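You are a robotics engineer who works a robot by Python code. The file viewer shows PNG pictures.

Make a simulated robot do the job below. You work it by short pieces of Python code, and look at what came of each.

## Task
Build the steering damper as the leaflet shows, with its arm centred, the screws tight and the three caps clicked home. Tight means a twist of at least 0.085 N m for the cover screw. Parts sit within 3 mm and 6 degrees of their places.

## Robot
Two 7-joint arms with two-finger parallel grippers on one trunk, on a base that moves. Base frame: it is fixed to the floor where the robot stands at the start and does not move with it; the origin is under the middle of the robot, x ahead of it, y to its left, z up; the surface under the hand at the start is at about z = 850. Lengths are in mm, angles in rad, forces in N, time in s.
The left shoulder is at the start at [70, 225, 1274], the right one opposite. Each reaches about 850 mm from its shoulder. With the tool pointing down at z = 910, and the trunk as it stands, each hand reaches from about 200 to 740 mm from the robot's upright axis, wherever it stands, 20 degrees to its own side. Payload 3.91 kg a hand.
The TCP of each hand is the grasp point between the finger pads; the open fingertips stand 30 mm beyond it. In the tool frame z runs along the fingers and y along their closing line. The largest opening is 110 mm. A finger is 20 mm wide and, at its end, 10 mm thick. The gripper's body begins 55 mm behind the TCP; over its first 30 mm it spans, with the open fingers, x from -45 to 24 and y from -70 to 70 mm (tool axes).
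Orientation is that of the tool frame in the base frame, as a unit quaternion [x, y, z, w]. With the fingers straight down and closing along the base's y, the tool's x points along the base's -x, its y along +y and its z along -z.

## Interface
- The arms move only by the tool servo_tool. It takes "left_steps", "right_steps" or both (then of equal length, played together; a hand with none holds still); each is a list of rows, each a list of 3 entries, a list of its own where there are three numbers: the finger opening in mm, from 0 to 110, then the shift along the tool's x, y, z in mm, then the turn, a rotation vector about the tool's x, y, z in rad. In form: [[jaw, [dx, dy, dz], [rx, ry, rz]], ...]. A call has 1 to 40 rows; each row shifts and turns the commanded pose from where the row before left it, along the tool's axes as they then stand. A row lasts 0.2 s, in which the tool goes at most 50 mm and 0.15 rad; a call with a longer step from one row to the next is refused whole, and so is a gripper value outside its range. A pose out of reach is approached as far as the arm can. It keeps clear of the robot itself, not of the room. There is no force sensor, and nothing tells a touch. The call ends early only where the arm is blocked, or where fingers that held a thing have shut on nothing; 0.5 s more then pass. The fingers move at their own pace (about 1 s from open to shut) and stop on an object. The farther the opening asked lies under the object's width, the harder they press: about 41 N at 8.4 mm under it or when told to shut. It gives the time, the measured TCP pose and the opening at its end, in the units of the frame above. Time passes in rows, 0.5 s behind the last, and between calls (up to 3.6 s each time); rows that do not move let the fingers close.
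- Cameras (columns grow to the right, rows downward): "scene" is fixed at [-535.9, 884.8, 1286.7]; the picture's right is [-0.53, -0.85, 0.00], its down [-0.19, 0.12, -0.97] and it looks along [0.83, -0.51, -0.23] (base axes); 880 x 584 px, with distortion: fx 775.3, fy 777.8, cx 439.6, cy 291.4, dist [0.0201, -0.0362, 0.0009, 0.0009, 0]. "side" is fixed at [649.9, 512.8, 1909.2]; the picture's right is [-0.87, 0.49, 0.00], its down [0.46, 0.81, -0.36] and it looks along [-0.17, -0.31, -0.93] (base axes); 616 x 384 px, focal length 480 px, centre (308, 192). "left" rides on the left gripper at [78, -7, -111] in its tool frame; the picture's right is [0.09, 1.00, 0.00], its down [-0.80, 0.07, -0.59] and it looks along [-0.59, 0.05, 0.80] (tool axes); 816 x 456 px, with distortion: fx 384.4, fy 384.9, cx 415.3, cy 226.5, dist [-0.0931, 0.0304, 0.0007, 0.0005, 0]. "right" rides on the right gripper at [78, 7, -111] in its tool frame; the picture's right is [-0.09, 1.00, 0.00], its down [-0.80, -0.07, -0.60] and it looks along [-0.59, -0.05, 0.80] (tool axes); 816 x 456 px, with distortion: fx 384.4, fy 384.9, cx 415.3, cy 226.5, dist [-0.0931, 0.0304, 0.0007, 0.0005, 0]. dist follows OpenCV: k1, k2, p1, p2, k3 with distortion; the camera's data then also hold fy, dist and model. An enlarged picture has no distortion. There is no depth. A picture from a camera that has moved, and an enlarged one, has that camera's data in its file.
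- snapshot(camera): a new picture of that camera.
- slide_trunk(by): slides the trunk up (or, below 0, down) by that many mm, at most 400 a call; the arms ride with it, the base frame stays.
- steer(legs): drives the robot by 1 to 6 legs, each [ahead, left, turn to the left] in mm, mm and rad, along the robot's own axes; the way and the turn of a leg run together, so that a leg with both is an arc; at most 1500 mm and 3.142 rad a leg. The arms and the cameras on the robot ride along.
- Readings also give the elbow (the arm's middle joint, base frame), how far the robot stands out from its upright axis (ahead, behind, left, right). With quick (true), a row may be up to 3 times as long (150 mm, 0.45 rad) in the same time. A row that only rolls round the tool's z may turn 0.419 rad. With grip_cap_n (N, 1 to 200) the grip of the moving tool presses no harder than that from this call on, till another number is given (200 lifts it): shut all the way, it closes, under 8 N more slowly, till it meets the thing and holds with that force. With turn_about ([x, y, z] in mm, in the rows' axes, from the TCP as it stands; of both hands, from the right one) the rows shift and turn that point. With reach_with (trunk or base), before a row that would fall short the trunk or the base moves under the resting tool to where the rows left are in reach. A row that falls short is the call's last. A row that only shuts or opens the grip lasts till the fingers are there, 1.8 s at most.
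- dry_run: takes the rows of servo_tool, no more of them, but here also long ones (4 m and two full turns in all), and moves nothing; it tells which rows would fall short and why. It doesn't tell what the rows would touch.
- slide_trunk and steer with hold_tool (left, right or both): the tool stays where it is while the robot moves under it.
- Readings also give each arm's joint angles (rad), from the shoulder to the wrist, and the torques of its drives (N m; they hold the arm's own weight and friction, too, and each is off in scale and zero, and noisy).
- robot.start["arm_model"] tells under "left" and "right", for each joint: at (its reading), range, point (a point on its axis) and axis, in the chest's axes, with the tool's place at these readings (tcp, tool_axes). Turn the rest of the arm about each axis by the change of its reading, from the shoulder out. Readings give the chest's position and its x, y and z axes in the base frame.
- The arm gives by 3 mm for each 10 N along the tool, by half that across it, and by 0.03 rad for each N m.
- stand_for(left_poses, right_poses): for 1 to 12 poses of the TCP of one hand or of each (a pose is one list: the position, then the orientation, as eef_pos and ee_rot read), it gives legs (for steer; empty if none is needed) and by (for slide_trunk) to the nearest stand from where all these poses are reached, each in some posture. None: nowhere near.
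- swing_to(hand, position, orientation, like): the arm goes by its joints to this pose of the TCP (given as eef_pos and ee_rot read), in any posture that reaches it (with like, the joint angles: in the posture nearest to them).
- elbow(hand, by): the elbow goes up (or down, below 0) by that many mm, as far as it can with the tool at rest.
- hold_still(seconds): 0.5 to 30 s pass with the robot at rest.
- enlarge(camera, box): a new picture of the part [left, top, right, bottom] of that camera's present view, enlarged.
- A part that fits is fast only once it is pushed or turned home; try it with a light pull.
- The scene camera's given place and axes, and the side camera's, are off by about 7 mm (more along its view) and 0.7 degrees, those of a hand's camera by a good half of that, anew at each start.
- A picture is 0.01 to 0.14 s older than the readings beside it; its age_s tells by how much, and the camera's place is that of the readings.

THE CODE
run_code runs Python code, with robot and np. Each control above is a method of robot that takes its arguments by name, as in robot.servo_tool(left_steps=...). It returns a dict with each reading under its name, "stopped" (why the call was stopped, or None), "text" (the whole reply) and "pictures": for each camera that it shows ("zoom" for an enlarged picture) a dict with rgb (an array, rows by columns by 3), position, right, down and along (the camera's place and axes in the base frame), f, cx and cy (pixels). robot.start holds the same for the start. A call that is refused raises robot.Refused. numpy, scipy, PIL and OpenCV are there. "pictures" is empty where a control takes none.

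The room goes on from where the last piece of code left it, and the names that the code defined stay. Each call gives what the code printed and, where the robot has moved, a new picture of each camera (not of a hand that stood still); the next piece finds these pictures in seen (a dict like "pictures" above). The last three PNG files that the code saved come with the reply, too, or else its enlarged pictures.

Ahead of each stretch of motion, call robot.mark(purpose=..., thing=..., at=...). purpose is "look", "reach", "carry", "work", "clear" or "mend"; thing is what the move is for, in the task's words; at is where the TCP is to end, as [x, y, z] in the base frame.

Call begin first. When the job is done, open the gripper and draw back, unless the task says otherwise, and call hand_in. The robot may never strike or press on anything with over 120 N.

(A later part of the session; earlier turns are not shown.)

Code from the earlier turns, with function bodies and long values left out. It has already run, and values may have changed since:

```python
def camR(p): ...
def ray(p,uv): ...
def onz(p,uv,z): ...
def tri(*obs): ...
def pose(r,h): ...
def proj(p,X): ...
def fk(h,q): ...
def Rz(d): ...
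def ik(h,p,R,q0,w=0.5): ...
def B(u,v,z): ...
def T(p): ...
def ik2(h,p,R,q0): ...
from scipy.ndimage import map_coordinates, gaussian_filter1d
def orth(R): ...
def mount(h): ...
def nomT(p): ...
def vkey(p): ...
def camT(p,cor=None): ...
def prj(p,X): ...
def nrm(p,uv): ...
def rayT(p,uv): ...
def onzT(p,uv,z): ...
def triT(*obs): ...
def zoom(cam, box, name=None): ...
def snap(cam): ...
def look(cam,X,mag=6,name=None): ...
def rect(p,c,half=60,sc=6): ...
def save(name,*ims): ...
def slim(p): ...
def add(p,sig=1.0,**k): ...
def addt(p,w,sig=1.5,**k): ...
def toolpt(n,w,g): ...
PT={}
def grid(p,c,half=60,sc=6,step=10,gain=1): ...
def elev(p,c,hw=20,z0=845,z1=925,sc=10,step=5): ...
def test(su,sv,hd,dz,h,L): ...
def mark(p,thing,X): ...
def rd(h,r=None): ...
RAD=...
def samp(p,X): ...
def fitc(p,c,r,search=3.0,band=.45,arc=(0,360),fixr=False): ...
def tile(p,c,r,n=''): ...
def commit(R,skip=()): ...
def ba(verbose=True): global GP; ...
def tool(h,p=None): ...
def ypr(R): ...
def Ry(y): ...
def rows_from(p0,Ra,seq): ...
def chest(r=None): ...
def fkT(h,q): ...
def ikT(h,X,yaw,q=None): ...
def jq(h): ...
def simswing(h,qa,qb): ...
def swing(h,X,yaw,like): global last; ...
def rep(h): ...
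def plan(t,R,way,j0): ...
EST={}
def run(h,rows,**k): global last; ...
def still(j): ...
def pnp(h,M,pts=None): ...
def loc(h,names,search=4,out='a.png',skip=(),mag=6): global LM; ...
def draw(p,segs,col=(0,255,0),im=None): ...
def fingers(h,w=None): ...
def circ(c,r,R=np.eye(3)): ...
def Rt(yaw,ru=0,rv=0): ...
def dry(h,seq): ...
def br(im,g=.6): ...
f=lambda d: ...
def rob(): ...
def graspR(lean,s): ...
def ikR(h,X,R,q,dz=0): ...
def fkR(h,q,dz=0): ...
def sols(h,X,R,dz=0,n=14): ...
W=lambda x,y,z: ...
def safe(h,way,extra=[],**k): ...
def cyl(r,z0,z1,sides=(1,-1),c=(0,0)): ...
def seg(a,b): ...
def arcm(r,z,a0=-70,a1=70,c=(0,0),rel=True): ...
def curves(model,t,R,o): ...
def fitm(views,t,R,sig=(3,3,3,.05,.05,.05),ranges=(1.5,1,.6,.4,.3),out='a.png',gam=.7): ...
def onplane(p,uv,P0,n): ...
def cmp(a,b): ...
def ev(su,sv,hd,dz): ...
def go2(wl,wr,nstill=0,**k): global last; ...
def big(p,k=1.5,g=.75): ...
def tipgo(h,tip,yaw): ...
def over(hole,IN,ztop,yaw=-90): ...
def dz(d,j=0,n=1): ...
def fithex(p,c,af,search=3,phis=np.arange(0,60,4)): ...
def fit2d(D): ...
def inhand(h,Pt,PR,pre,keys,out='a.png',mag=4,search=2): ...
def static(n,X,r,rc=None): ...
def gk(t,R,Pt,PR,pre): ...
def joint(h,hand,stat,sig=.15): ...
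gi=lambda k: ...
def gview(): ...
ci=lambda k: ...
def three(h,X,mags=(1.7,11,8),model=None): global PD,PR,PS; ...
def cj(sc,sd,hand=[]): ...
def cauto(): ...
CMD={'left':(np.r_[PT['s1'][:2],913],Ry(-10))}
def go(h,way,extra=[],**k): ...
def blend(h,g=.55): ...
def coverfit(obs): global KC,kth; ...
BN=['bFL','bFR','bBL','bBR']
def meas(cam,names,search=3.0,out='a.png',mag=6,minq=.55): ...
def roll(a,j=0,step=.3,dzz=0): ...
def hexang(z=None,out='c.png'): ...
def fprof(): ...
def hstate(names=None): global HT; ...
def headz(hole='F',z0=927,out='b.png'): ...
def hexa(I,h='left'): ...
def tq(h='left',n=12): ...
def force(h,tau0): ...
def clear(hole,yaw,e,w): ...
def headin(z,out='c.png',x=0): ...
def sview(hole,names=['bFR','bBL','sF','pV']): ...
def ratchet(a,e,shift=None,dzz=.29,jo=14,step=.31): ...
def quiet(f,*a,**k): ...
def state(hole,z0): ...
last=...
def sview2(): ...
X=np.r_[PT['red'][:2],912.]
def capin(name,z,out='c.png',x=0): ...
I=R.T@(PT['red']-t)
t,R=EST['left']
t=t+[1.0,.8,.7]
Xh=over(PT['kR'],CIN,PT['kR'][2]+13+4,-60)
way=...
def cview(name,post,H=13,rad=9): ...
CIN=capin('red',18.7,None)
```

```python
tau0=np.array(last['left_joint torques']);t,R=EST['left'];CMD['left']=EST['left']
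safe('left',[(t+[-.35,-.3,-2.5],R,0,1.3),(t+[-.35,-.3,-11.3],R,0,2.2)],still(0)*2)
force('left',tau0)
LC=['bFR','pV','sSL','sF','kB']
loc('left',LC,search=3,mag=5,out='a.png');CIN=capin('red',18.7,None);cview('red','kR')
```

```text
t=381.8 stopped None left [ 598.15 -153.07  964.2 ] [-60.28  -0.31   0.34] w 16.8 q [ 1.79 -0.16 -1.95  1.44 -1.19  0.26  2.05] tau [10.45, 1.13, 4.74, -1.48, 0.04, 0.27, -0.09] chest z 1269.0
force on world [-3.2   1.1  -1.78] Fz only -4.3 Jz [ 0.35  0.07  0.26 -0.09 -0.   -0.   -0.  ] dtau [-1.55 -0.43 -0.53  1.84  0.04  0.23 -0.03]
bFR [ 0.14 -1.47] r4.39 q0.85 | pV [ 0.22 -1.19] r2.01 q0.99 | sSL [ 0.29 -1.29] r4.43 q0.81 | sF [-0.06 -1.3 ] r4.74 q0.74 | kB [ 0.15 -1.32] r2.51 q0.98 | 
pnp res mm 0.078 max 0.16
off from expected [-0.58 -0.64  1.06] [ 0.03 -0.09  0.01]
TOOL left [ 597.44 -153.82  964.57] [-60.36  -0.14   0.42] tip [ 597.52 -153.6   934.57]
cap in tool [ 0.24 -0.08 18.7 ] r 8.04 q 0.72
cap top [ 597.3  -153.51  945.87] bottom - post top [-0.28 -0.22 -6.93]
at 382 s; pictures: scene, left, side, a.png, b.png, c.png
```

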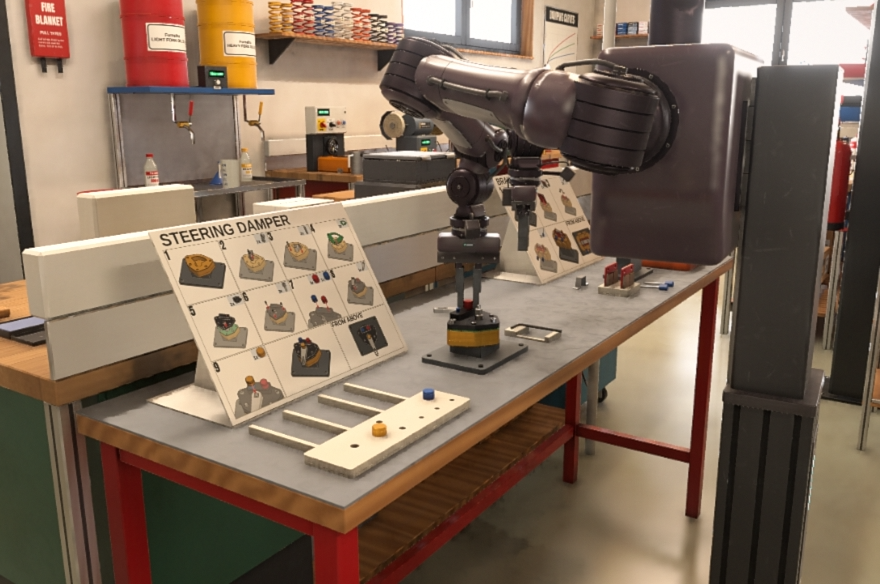

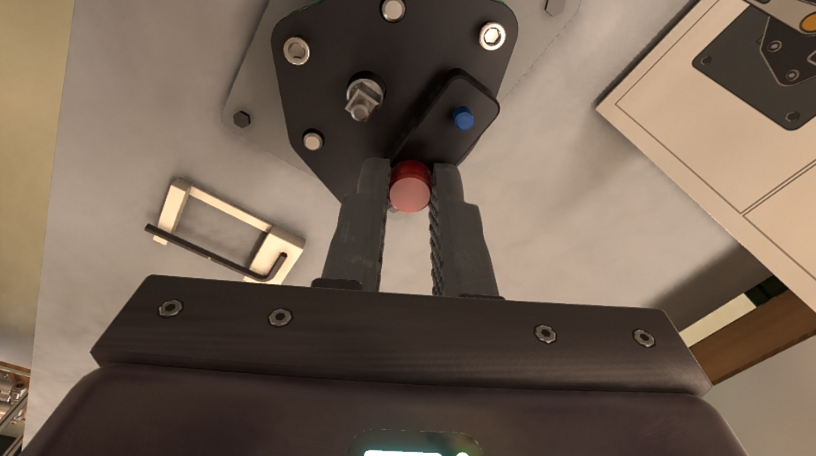

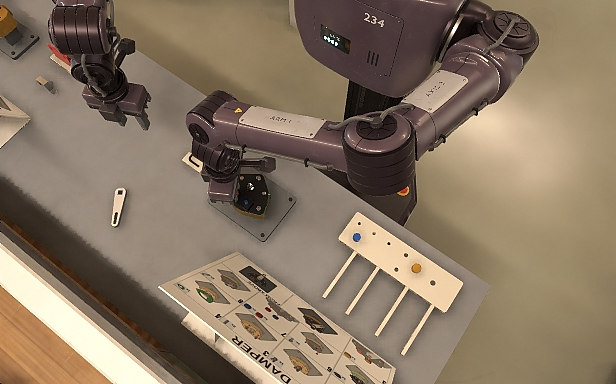

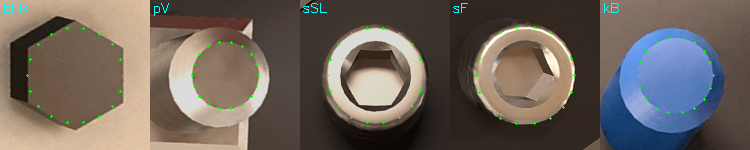

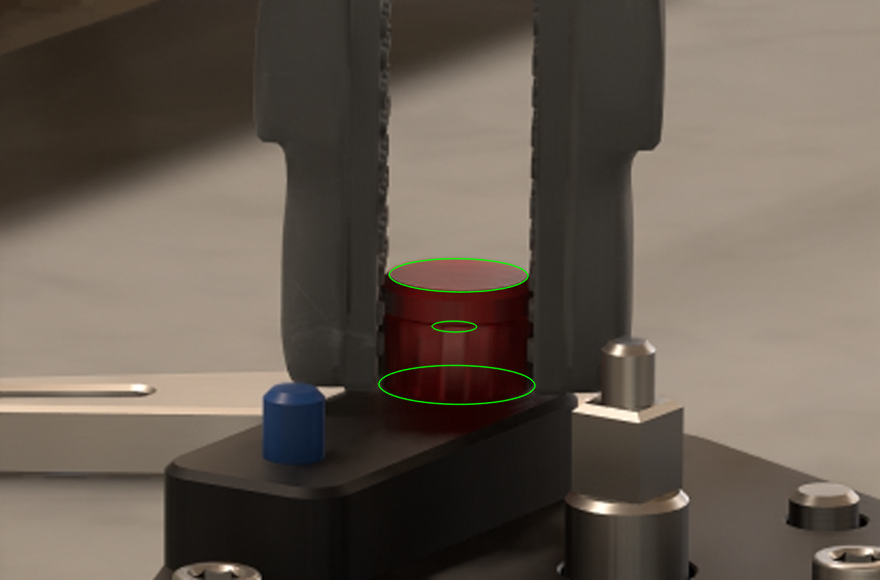

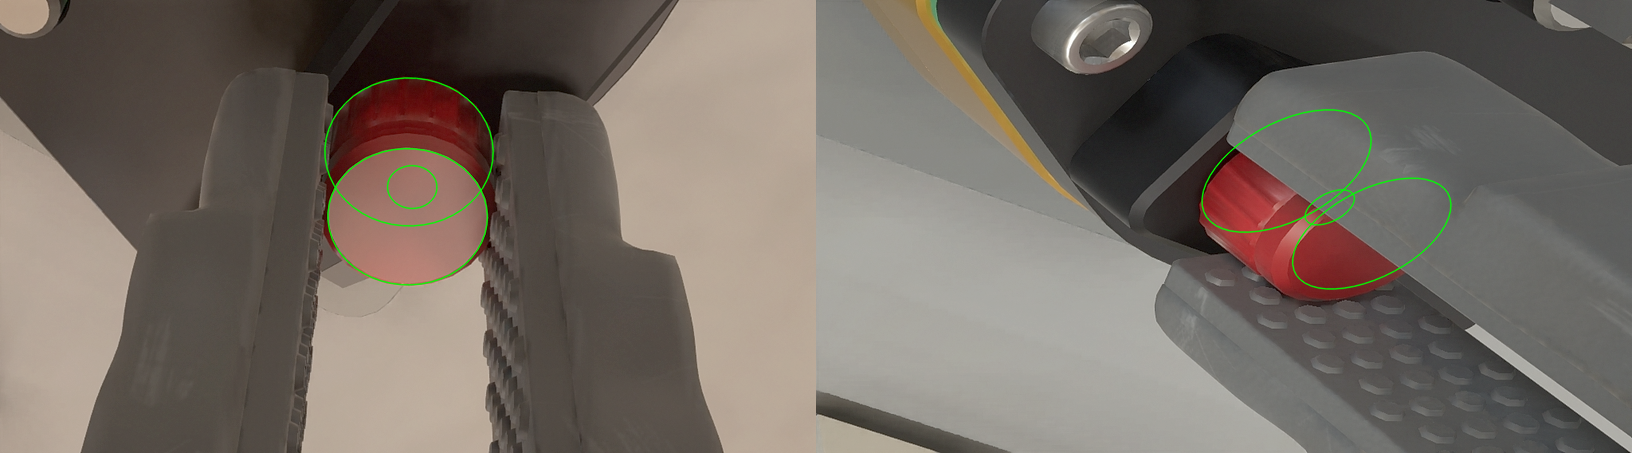

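```python
mark('work','red cap',EST['left'][0]-[0,0,1.1])
run('left',dz(8,0,4)+still(0));force('left',tau0)
loc('left',LC,search=3,mag=5,out='a.png');CIN=capin('red',18.7,None);cview('red','kR')
```

```text
t=382.9 stopped None left [ 599.79 -153.83  962.9 ] [-60.17  -0.47   0.34] w 16.8 q [ 1.79 -0.17 -1.96  1.43 -1.19  0.26  2.05] tau [5.61, -1.05, 2.61, 0.23, 0.78, 0.42, -0.1] chest z 1268.2
force on world [ -4.51  -1.7  -14.44] Fz only -16.9 Jz [ 0.35  0.07  0.26 -0.09 -0.   -0.   -0.  ] dtau [-6.39 -2.61 -2.66  3.55  0.78  0.38 -0.04]
bFR [0.7  0.26] r4.36 q0.85 | pV [0.36 0.24] r1.98 q0.98 | sSL [ 0.16 -0.38] r4.38 q0.81 | sF [0.4  0.07] r4.71 q0.72 | kB [-0.09 -0.1 ] r2.48 q0.99 | 
pnp res mm 0.078 max 0.16
off from expected [ 0.48  0.   -1.23] [-0.04 -0.2   0.15]
TOOL left [ 597.93 -153.82  963.33] [-60.21  -0.33   0.38] tip [ 598.1  -153.62  933.33]
cap in tool [ 0.24 -0.05 18.7 ] r 8.06 q 0.72
cap top [ 597.87 -153.51  944.63] bottom - post top [ 0.33 -0.22 -8.16]
at 383 s; pictures: scene, side, a.png, b.png, c.png
```

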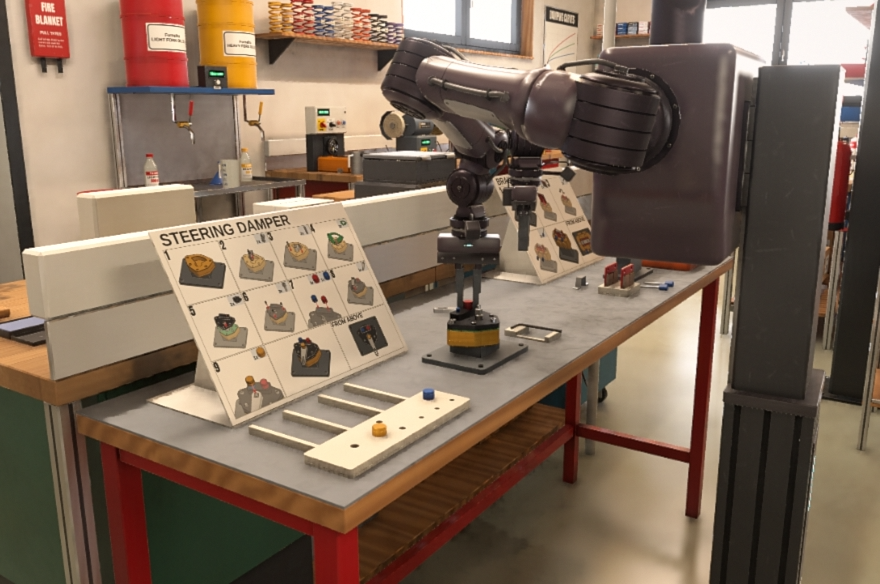

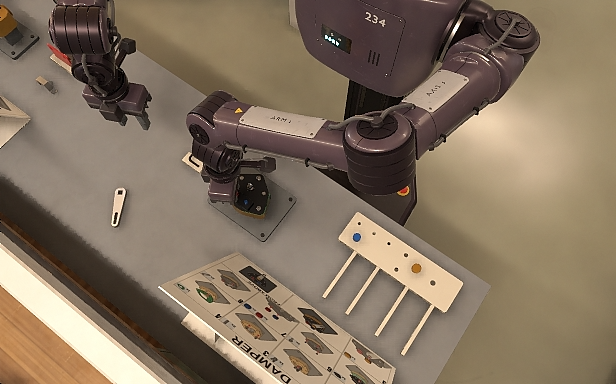

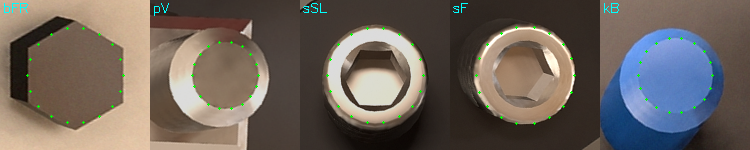

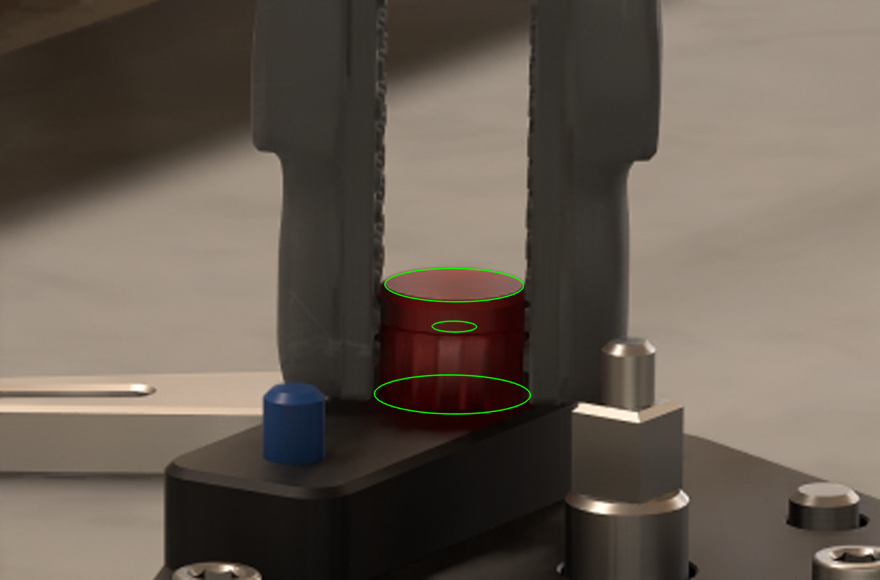

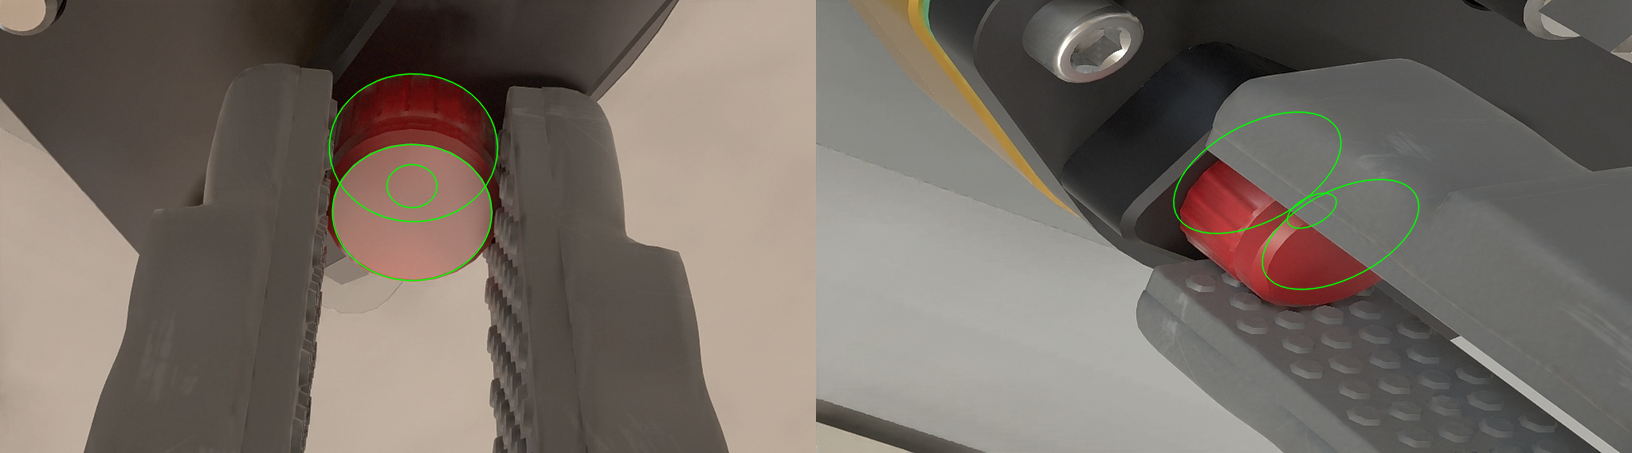

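```python
run('left',dz(-11,0,4)+still(0)*2);force('left',tau0)
loc('left',LC,search=3,mag=5,out='a.png');CIN=capin('red',18.7,None);cview('red','kR')
```

```text
t=384.2 stopped None left [ 597.54 -153.45  965.6 ] [-60.07  -0.24   0.09] w 16.8 q [ 1.8  -0.16 -1.94  1.45 -1.19  0.26  2.06] tau [11.13, 0.36, 5.77, -1.32, 0.11, 0.73, -0.13] chest z 1269.0
force on world [-4.82  0.39  1.19] Fz only -2.2 Jz [ 0.35  0.07  0.26 -0.09 -0.   -0.   -0.  ] dtau [-0.87 -1.2   0.5   2.    0.11  0.69 -0.07]
bFR [ 0.88 -0.99] r4.37 q0.91 | pV [ 0.59 -0.86] r2.00 q1.00 | sSL [ 0.55 -1.02] r4.42 q0.82 | sF [ 0.44 -1.01] r4.74 q0.80 | kB [ 0.42 -1.  ] r2.50 q1.00 | 
pnp res mm 0.076 max 0.16
off from expected [-0.69 -0.06  4.02] [-0.11  0.2   0.08]
TOOL left [ 597.24 -153.88  967.36] [-60.13  -0.14   0.27] tip [ 597.31 -153.73  937.36]
cap in tool [ 0.25 -0.04 18.7 ] r 8.06 q 0.71
cap top [ 597.13 -153.59  948.66] bottom - post top [-0.46 -0.33 -4.14]
at 384 s; pictures: scene, left, side, a.png, b.png, c.png
```

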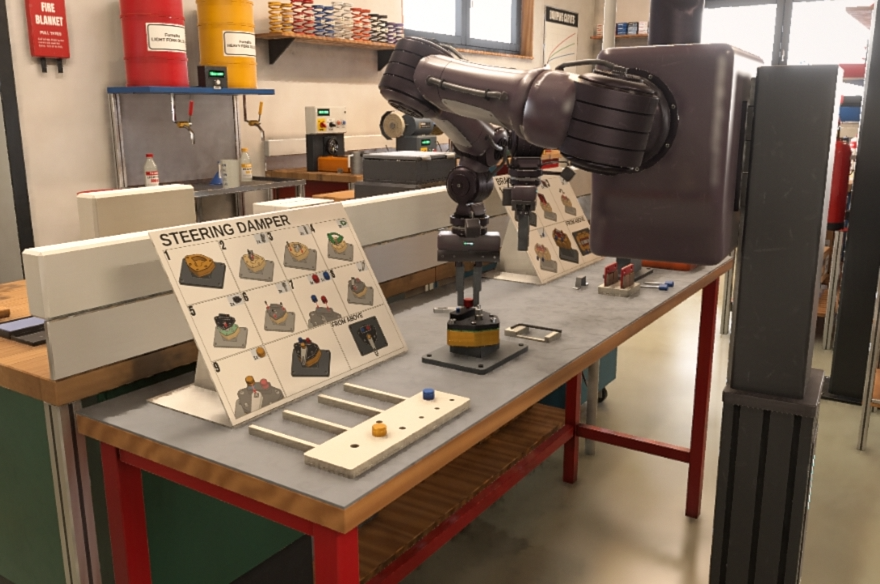

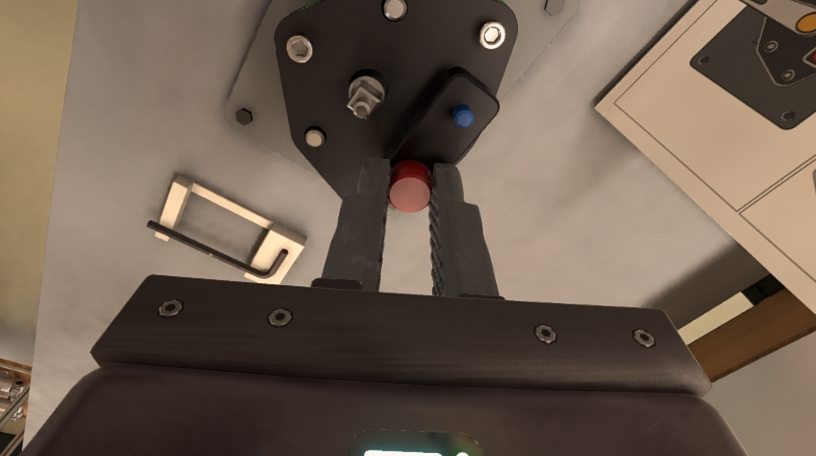

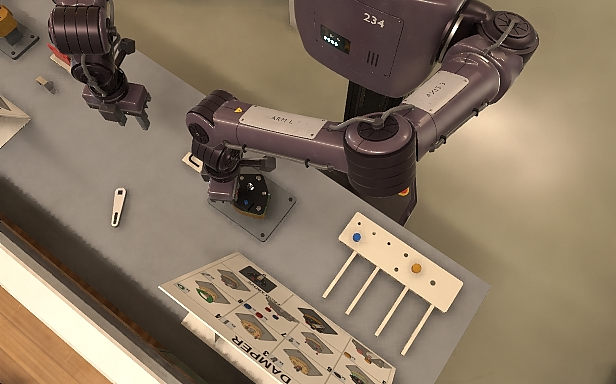

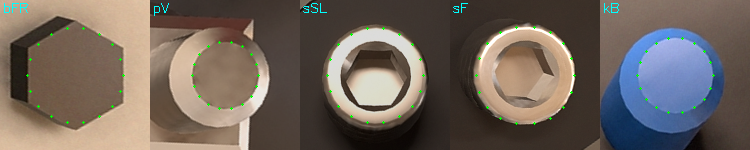

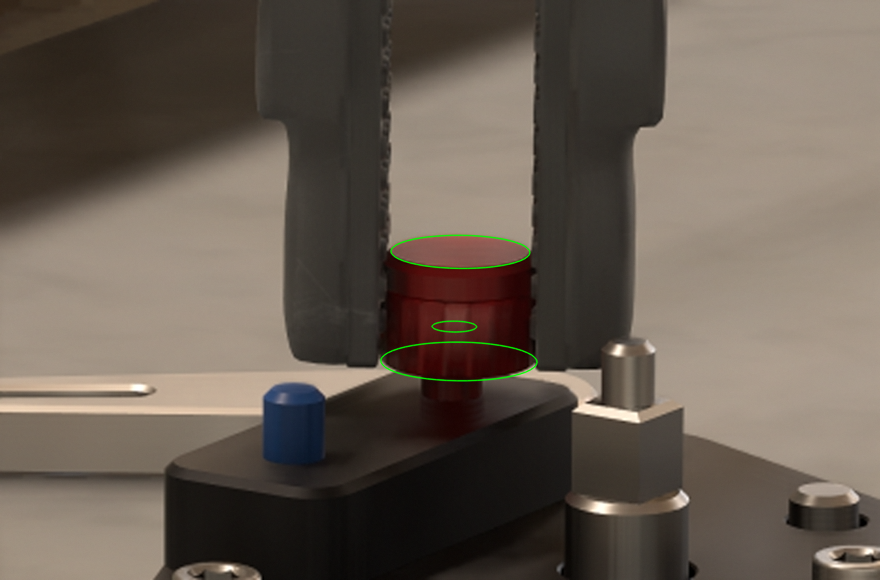

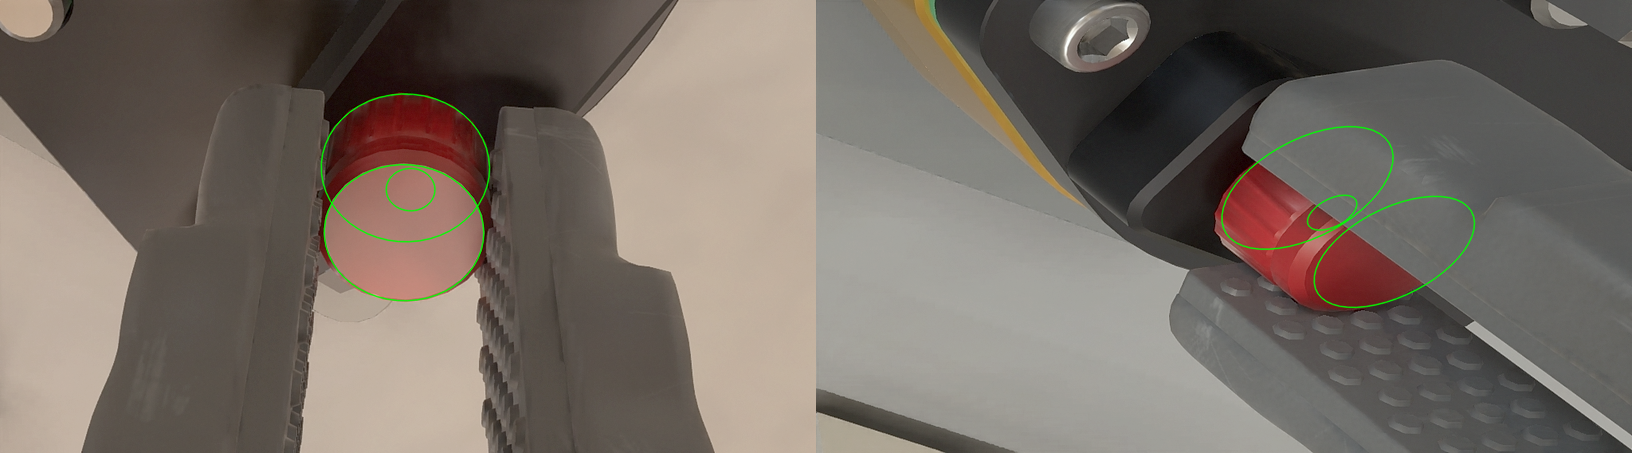

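```python
t,R=EST['left'];CMD['left']=EST['left']
mark('work','red cap',t+[.5,.3,-4])
safe('left',[(t+[.1,0,7],R,0,3.5),(t+[.4,.2,3],R,0,2),(t+[.4,.2,-4],R,0,2.4)],dz(16,0,5)+still(0)*2)
force('left',tau0)
loc('left',LC,search=3,mag=5,out='a.png');CIN=capin('red',18.7,None);cview('red','kR')
ps=big(look('scene',PT['kR']+[0,0,-4],30),1.3,.45);save('a.png',ps['rgb'])
```

```text
t=387.1 stopped None left [ 598.6  -153.06  961.7 ] [-60.07  -0.25  -0.07] w 16.7 q [ 1.77 -0.16 -1.95  1.41 -1.19  0.26  2.04] tau [2.77, -1.52, -0.63, 0.8, 1.26, -0.3, -0.12] chest z 1269.3
force on world [ -2.36  -2.39 -25.39] Fz only -26.2 Jz [ 0.35  0.07  0.26 -0.09 -0.   -0.   -0.  ] dtau [-9.23 -3.08 -5.9   4.12  1.26 -0.34 -0.06]
bFR [ 0.1  -1.37] r4.38 q0.85 | pV [-0.18 -1.25] r2.00 q0.94 | sSL [-0.2  -1.36] r4.42 q0.82 | sF [-0.35 -1.4 ] r4.73 q0.70 | kB [-0.33 -1.36] r2.50 q0.91 | 
pnp res mm 0.078 max 0.18
off from expected [ 0.46 -0.   -1.  ] [-0.27  0.13  0.13]
TOOL left [ 598.1  -153.68  962.35] [-60.    -0.01   0.  ] tip [ 598.11 -153.68  932.35]
cap in tool [-0.21  0.02 18.7 ] r 8.06 q 0.76
cap top [ 598.23 -153.86  943.65] bottom - post top [ 0.62 -0.66 -9.14]
at 387 s; pictures: scene, left, side, b.png, c.png, a.png
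```

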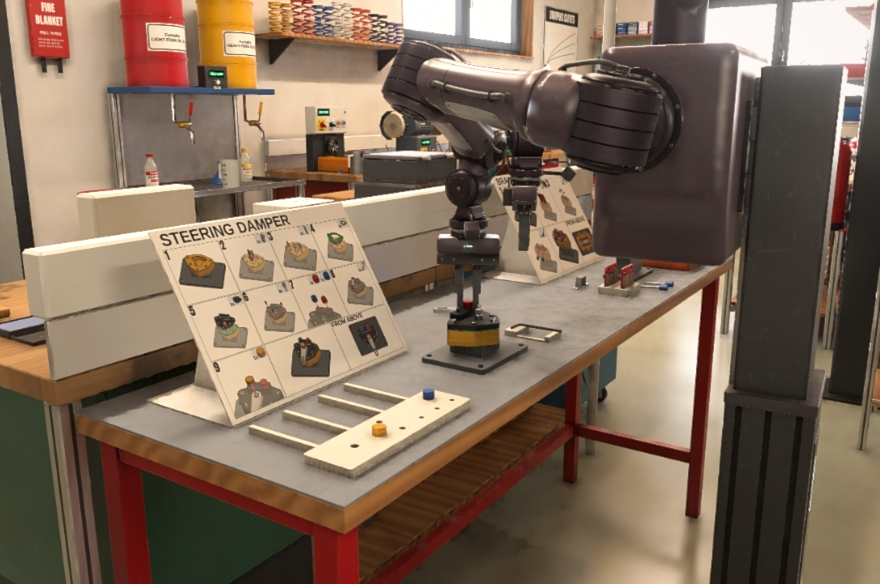

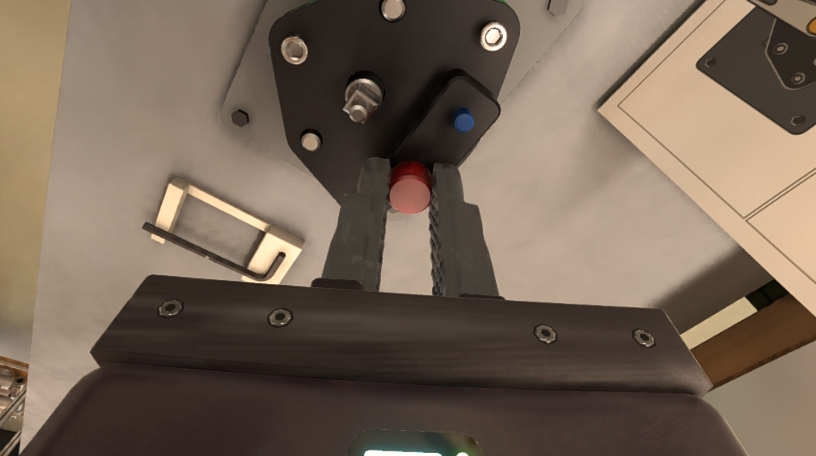

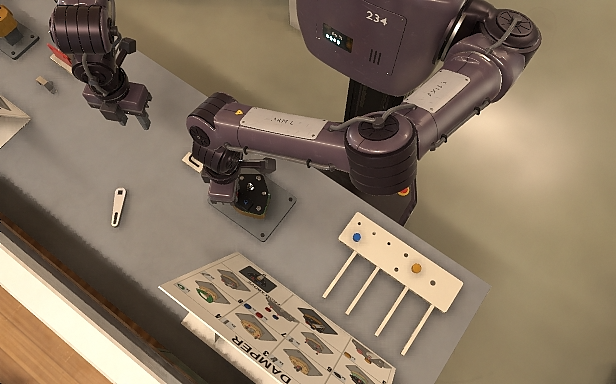

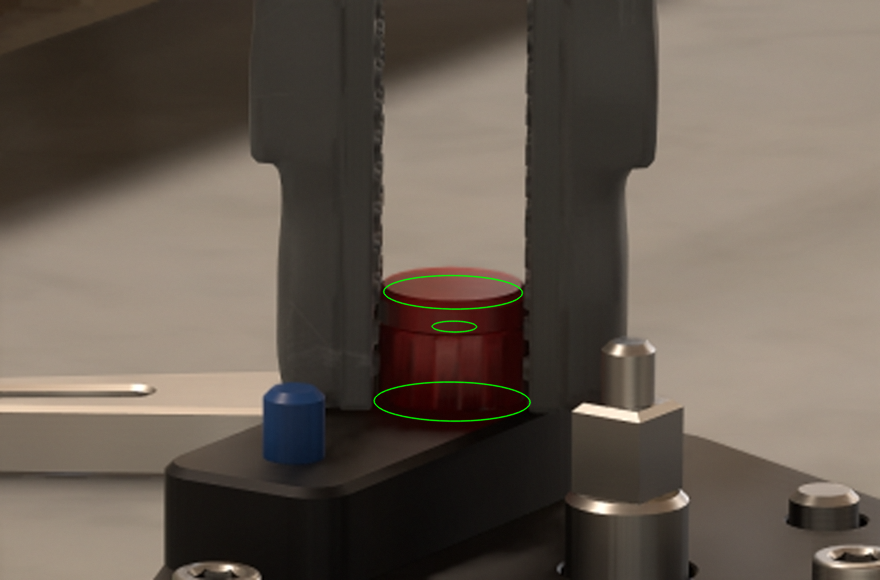

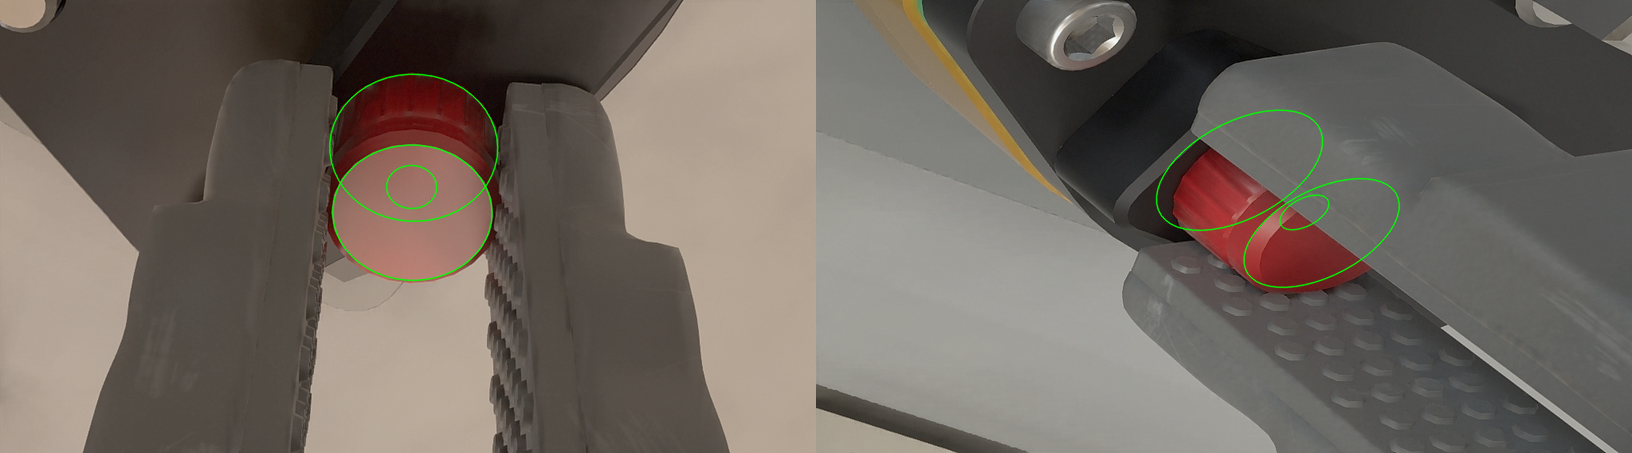

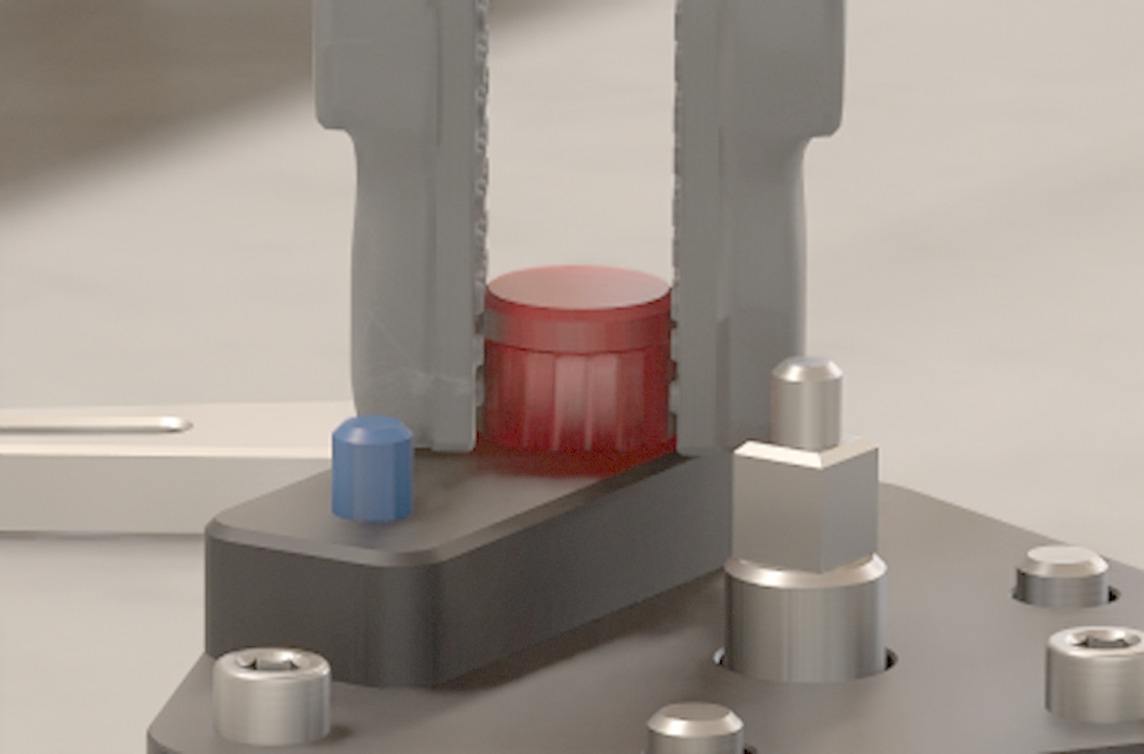

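```python
def capz(post,ztop,rad,col='red'):
    # height of the cap's top from the fixed scene camera: row of its far rim against the background
    X=np.r_[PT[post][:2],ztop];ps=look('scene',X,20);u,v=prj(ps,X);k=(prj(ps,X-[0,0,1])-prj(ps,X))[1]
    vm=prj(ps,circ(X,rad))[:,1].min();im=ps['rgb'].astype(float)[int(vm-70):int(vm+30),int(u-14):int(u+14)].mean(1)
    s=(im.max(1)-im.min(1))/(im.max(1)+10);g=gaussian_filter1d(s,1.5,order=1);j=np.argmax(g>.45*g.max());w=np.clip(g[j-3:j+6],0,None)
    return ztop-((np.arange(j-3,j+6)*w).sum()/w.sum()+int(vm-70)-vm)/k
print('pressed',capz('kR',944.7,8))
quiet(run,'left',dz(-14.5,0,5)+still(0));force('left',tau0);quiet(loc,'left',LC,search=3,mag=5,out=None);print('unloaded',capz('kR',944.7,8),EST['left'][0])
z0=capz('kR',944.7,8)
for k in range(2):
    quiet(run,'left',dz(-1.1,0,1)+still(0));force('left',tau0);quiet(loc,'left',LC,search=3,mag=5,out=None);z=capz('kR',944.7,8);print(k,z,EST['left'][0])
    if z-z0>.4: break
ps=big(look('scene',PT['kR']+[0,0,-4],30),1.3,.45);save('a.png',ps['rgb'])
```

```text
pressed 944.9338290936848
force on world [-2.5  -1.08 -4.16] Fz only -5.5 Jz [ 0.35  0.07  0.26 -0.09 -0.   -0.   -0.  ] dtau [-2.27 -1.05 -0.35  1.72  0.52  0.1   0.02]
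unloaded 944.9313317310294 [ 598.17 -153.72  962.33]
force on world [ 0.35 -2.38 -0.26] Fz only 0.8 Jz [ 0.35  0.07  0.26 -0.09 -0.   -0.   -0.  ] dtau [-0.04 -0.73  0.8  -0.24  0.48 -0.05 -0.01]
0 944.9279301856337 [ 598.19 -153.74  962.31]
force on world [-1.31 -2.16 -1.73] Fz only -1.9 Jz [ 0.35  0.08  0.26 -0.09 -0.   -0.   -0.  ] dtau [-1.07 -1.1   0.53  0.67  0.56  0.18  0.04]
1 946.7010578090557 [ 597.78 -154.34  964.06]
at 389 s; pictures: scene, side, a.png
```

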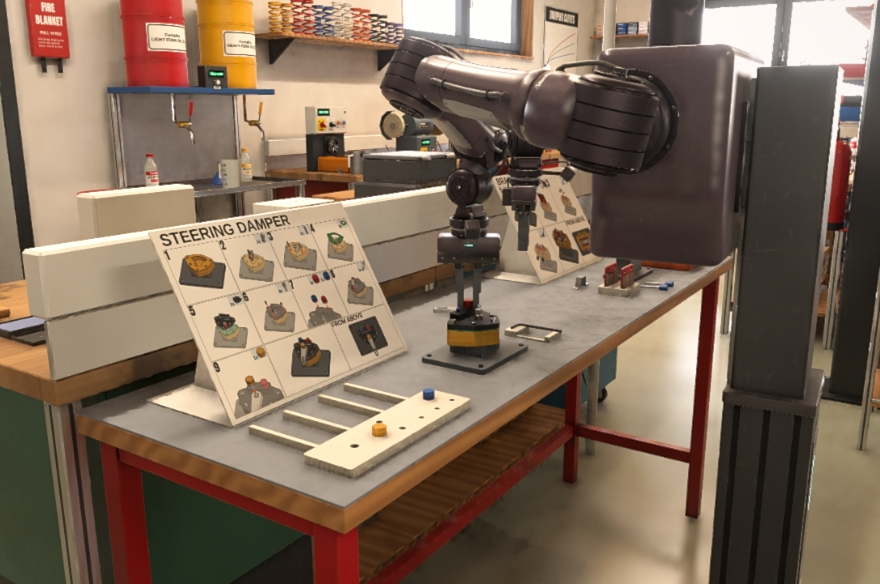

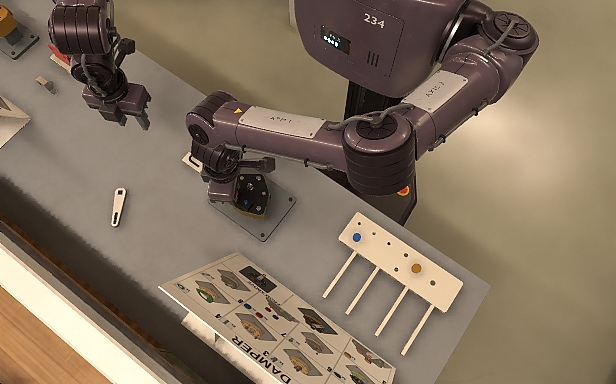

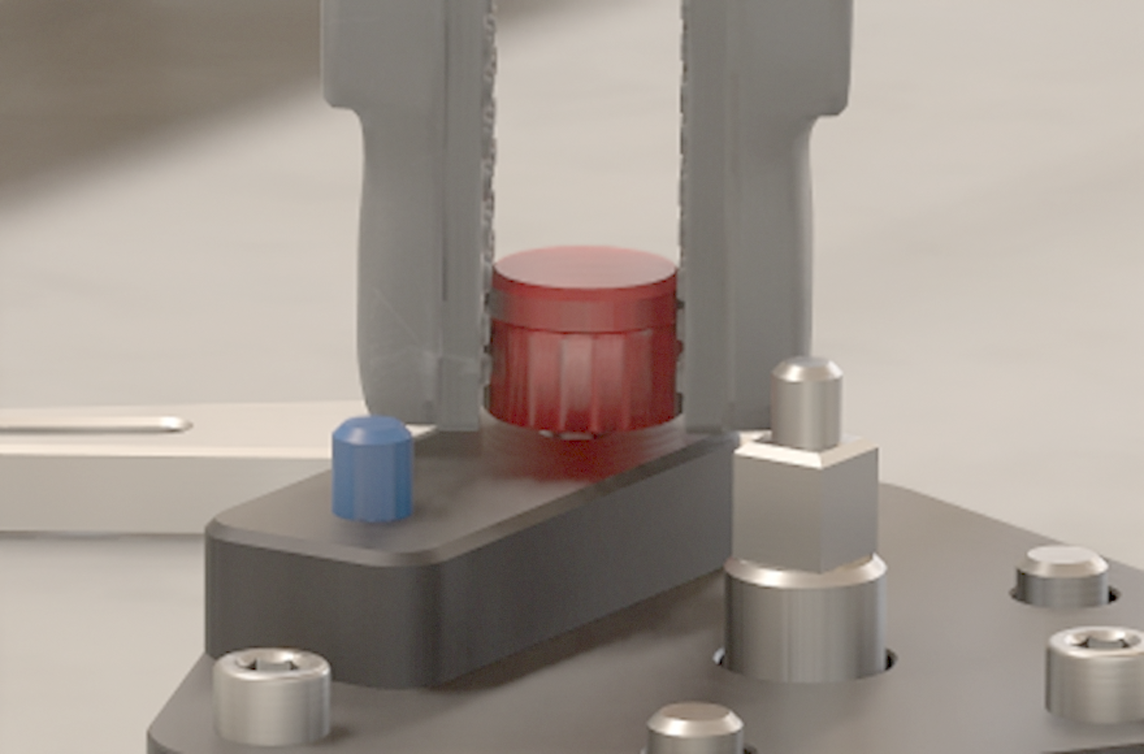

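```python
t,R=EST['left'];CMD['left']=EST['left']
HOME=np.array([598.15,-153.72,962.33])
mark('work','red cap',HOME+[0,0,9.5])
safe('left',[(HOME+[0,.2,9.5],R,0,3)],still(0)*2);force('left',tau0)
loc('left',LC,search=3,mag=5,out='a.png');CIN=capin('red',17.6,None);cview('red','kR');print(EST['left'][0]-HOME)
```

```text
t=391.2 stopped None left [ 599.16 -153.98  970.7 ] [-60.18   0.01   0.16] w 16.7 q [ 1.81 -0.15 -1.94  1.45 -1.19  0.28  2.06] tau [12.27, 2.04, 5.23, -3.06, -0.09, -0.09, 0.07] chest z 1268.6
force on world [-0.29  1.01  1.01] Fz only 0.5 Jz [ 0.35  0.08  0.26 -0.09 -0.   -0.   -0.  ] dtau [ 0.27  0.48 -0.04  0.26 -0.09 -0.13  0.13]
bFR [-0.09  1.26] r4.36 q0.91 | pV [-0.46  1.24] r2.00 q0.99 | sSL [-0.46  0.92] r4.42 q0.77 | sF [-0.53  1.14] r4.72 q0.72 | kB [-0.67  1.  ] r2.50 q1.00 | 
pnp res mm 0.083 max 0.17
off from expected [-0.92 -0.62 -0.52] [-0.1   0.09 -0.03]
TOOL left [ 597.23 -154.14  971.31] [-60.23   0.13   0.18] tip [ 597.16 -154.05  941.31]
cap in tool [ 0.36 -0.06 17.6 ] r 8.07 q 0.71
cap top [ 596.96 -153.8   953.71] bottom - post top [-0.69 -0.56  0.92]
[-0.92 -0.42  8.98]
at 391 s; pictures: scene, left, side, a.png, b.png, c.png
```

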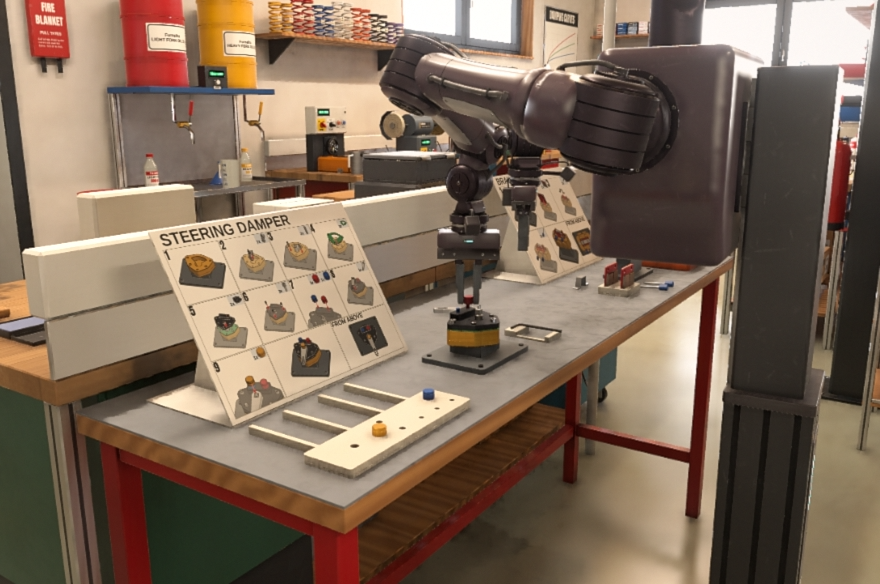

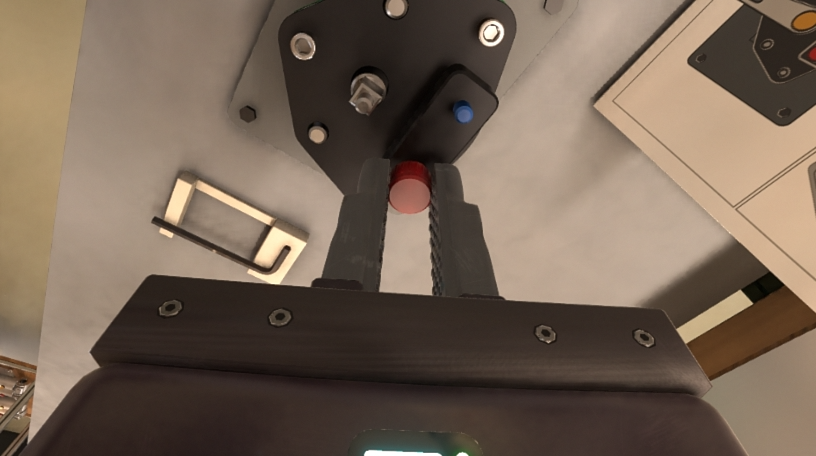

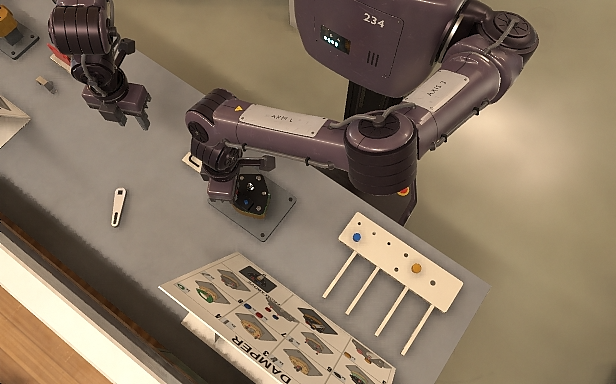

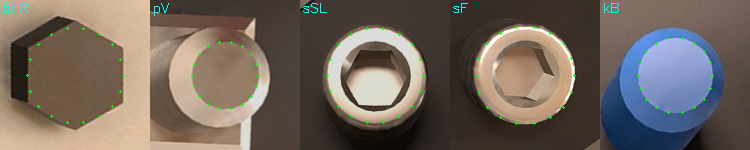

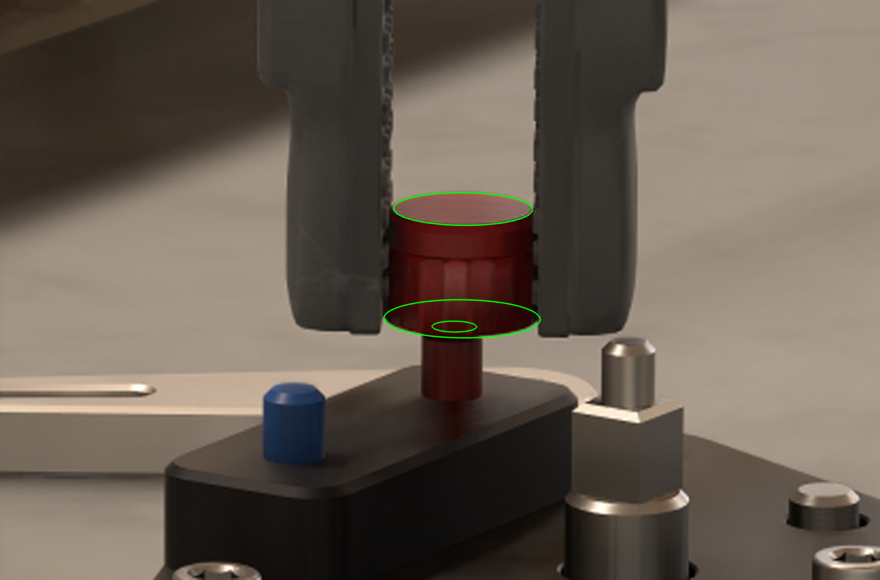

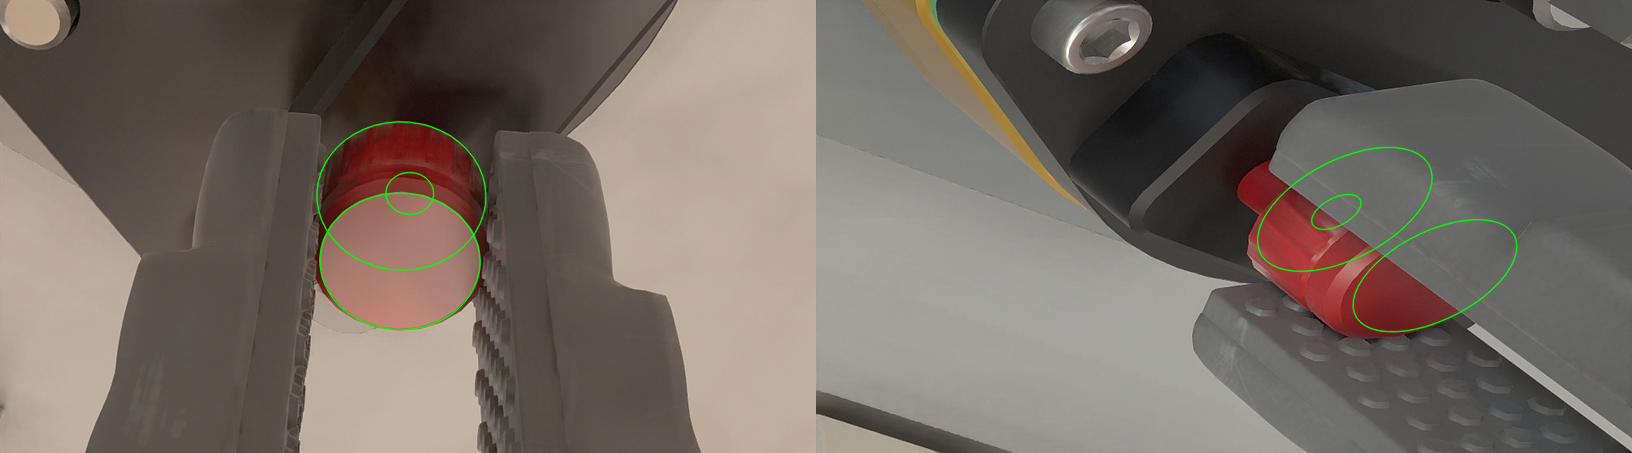

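```python
t,R=EST['left'];CMD['left']=EST['left']
mark('work','red cap',HOME)
quiet(safe,'left',[(HOME+[0,.15,13],R,0,2),(HOME+[0,.15,4],R,0,2.3)],still(0))
def cs(tag,H=None):
    H=HOME if H is None else H
    F=quiet(force,'left',tau0);quiet(loc,'left',LC,search=3,mag=5,out=None);print(tag,'TCP-home',EST['left'][0]-H,'F',F,'tau',last['left_joint torques'])
cs('cmd +4');c=4
for k in range(5):
    quiet(run,'left',dz(1.5,0,1));c-=1.5;cs('cmd %+.1f'%c)
    if EST['left'][0][2]-HOME[2]<.25: break
print(capz('kR',944.7,8))
ps=big(look('scene',PT['kR']+[0,0,-4],30),1.3,.45);save('a.png',ps['rgb'])
```

```text
cmd +4 TCP-home [-0.34  0.7   6.11] F [-0.51  0.45 -4.7 ] tau [10.26, 1.01, 3.88, -2.76, -0.28, 0.06, -0.07]
cmd +2.5 TCP-home [-0.26  0.69  3.84] F [-1.75  3.04 -1.78] tau [10.76, 2.12, 4.01, -2.24, -0.71, 0.08, -0.02]
cmd +1.0 TCP-home [-0.2   0.62  2.16] F [-0.74  1.33 -0.97] tau [11.48, 1.37, 4.58, -3.13, -0.69, 0.08, -0.11]
cmd -0.5 TCP-home [-0.22  0.64  1.  ] F [-2.09  3.45 -1.43] tau [10.81, 1.98, 3.93, -2.31, -0.99, 0.22, -0.11]
cmd -2.0 TCP-home [-0.28  0.7   1.01] F [-2.06  2.1  -5.79] tau [9.5, 0.89, 3.09, -1.95, -0.78, 0.07, -0.07]
cmd -3.5 TCP-home [-0.25  0.69  0.9 ] F [-1.91  2.63 -7.59] tau [8.88, 1.15, 2.45, -1.74, -0.76, 0.06, -0.07]
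945.6875318426521
at 395 s; pictures: scene, left, side, a.png
```

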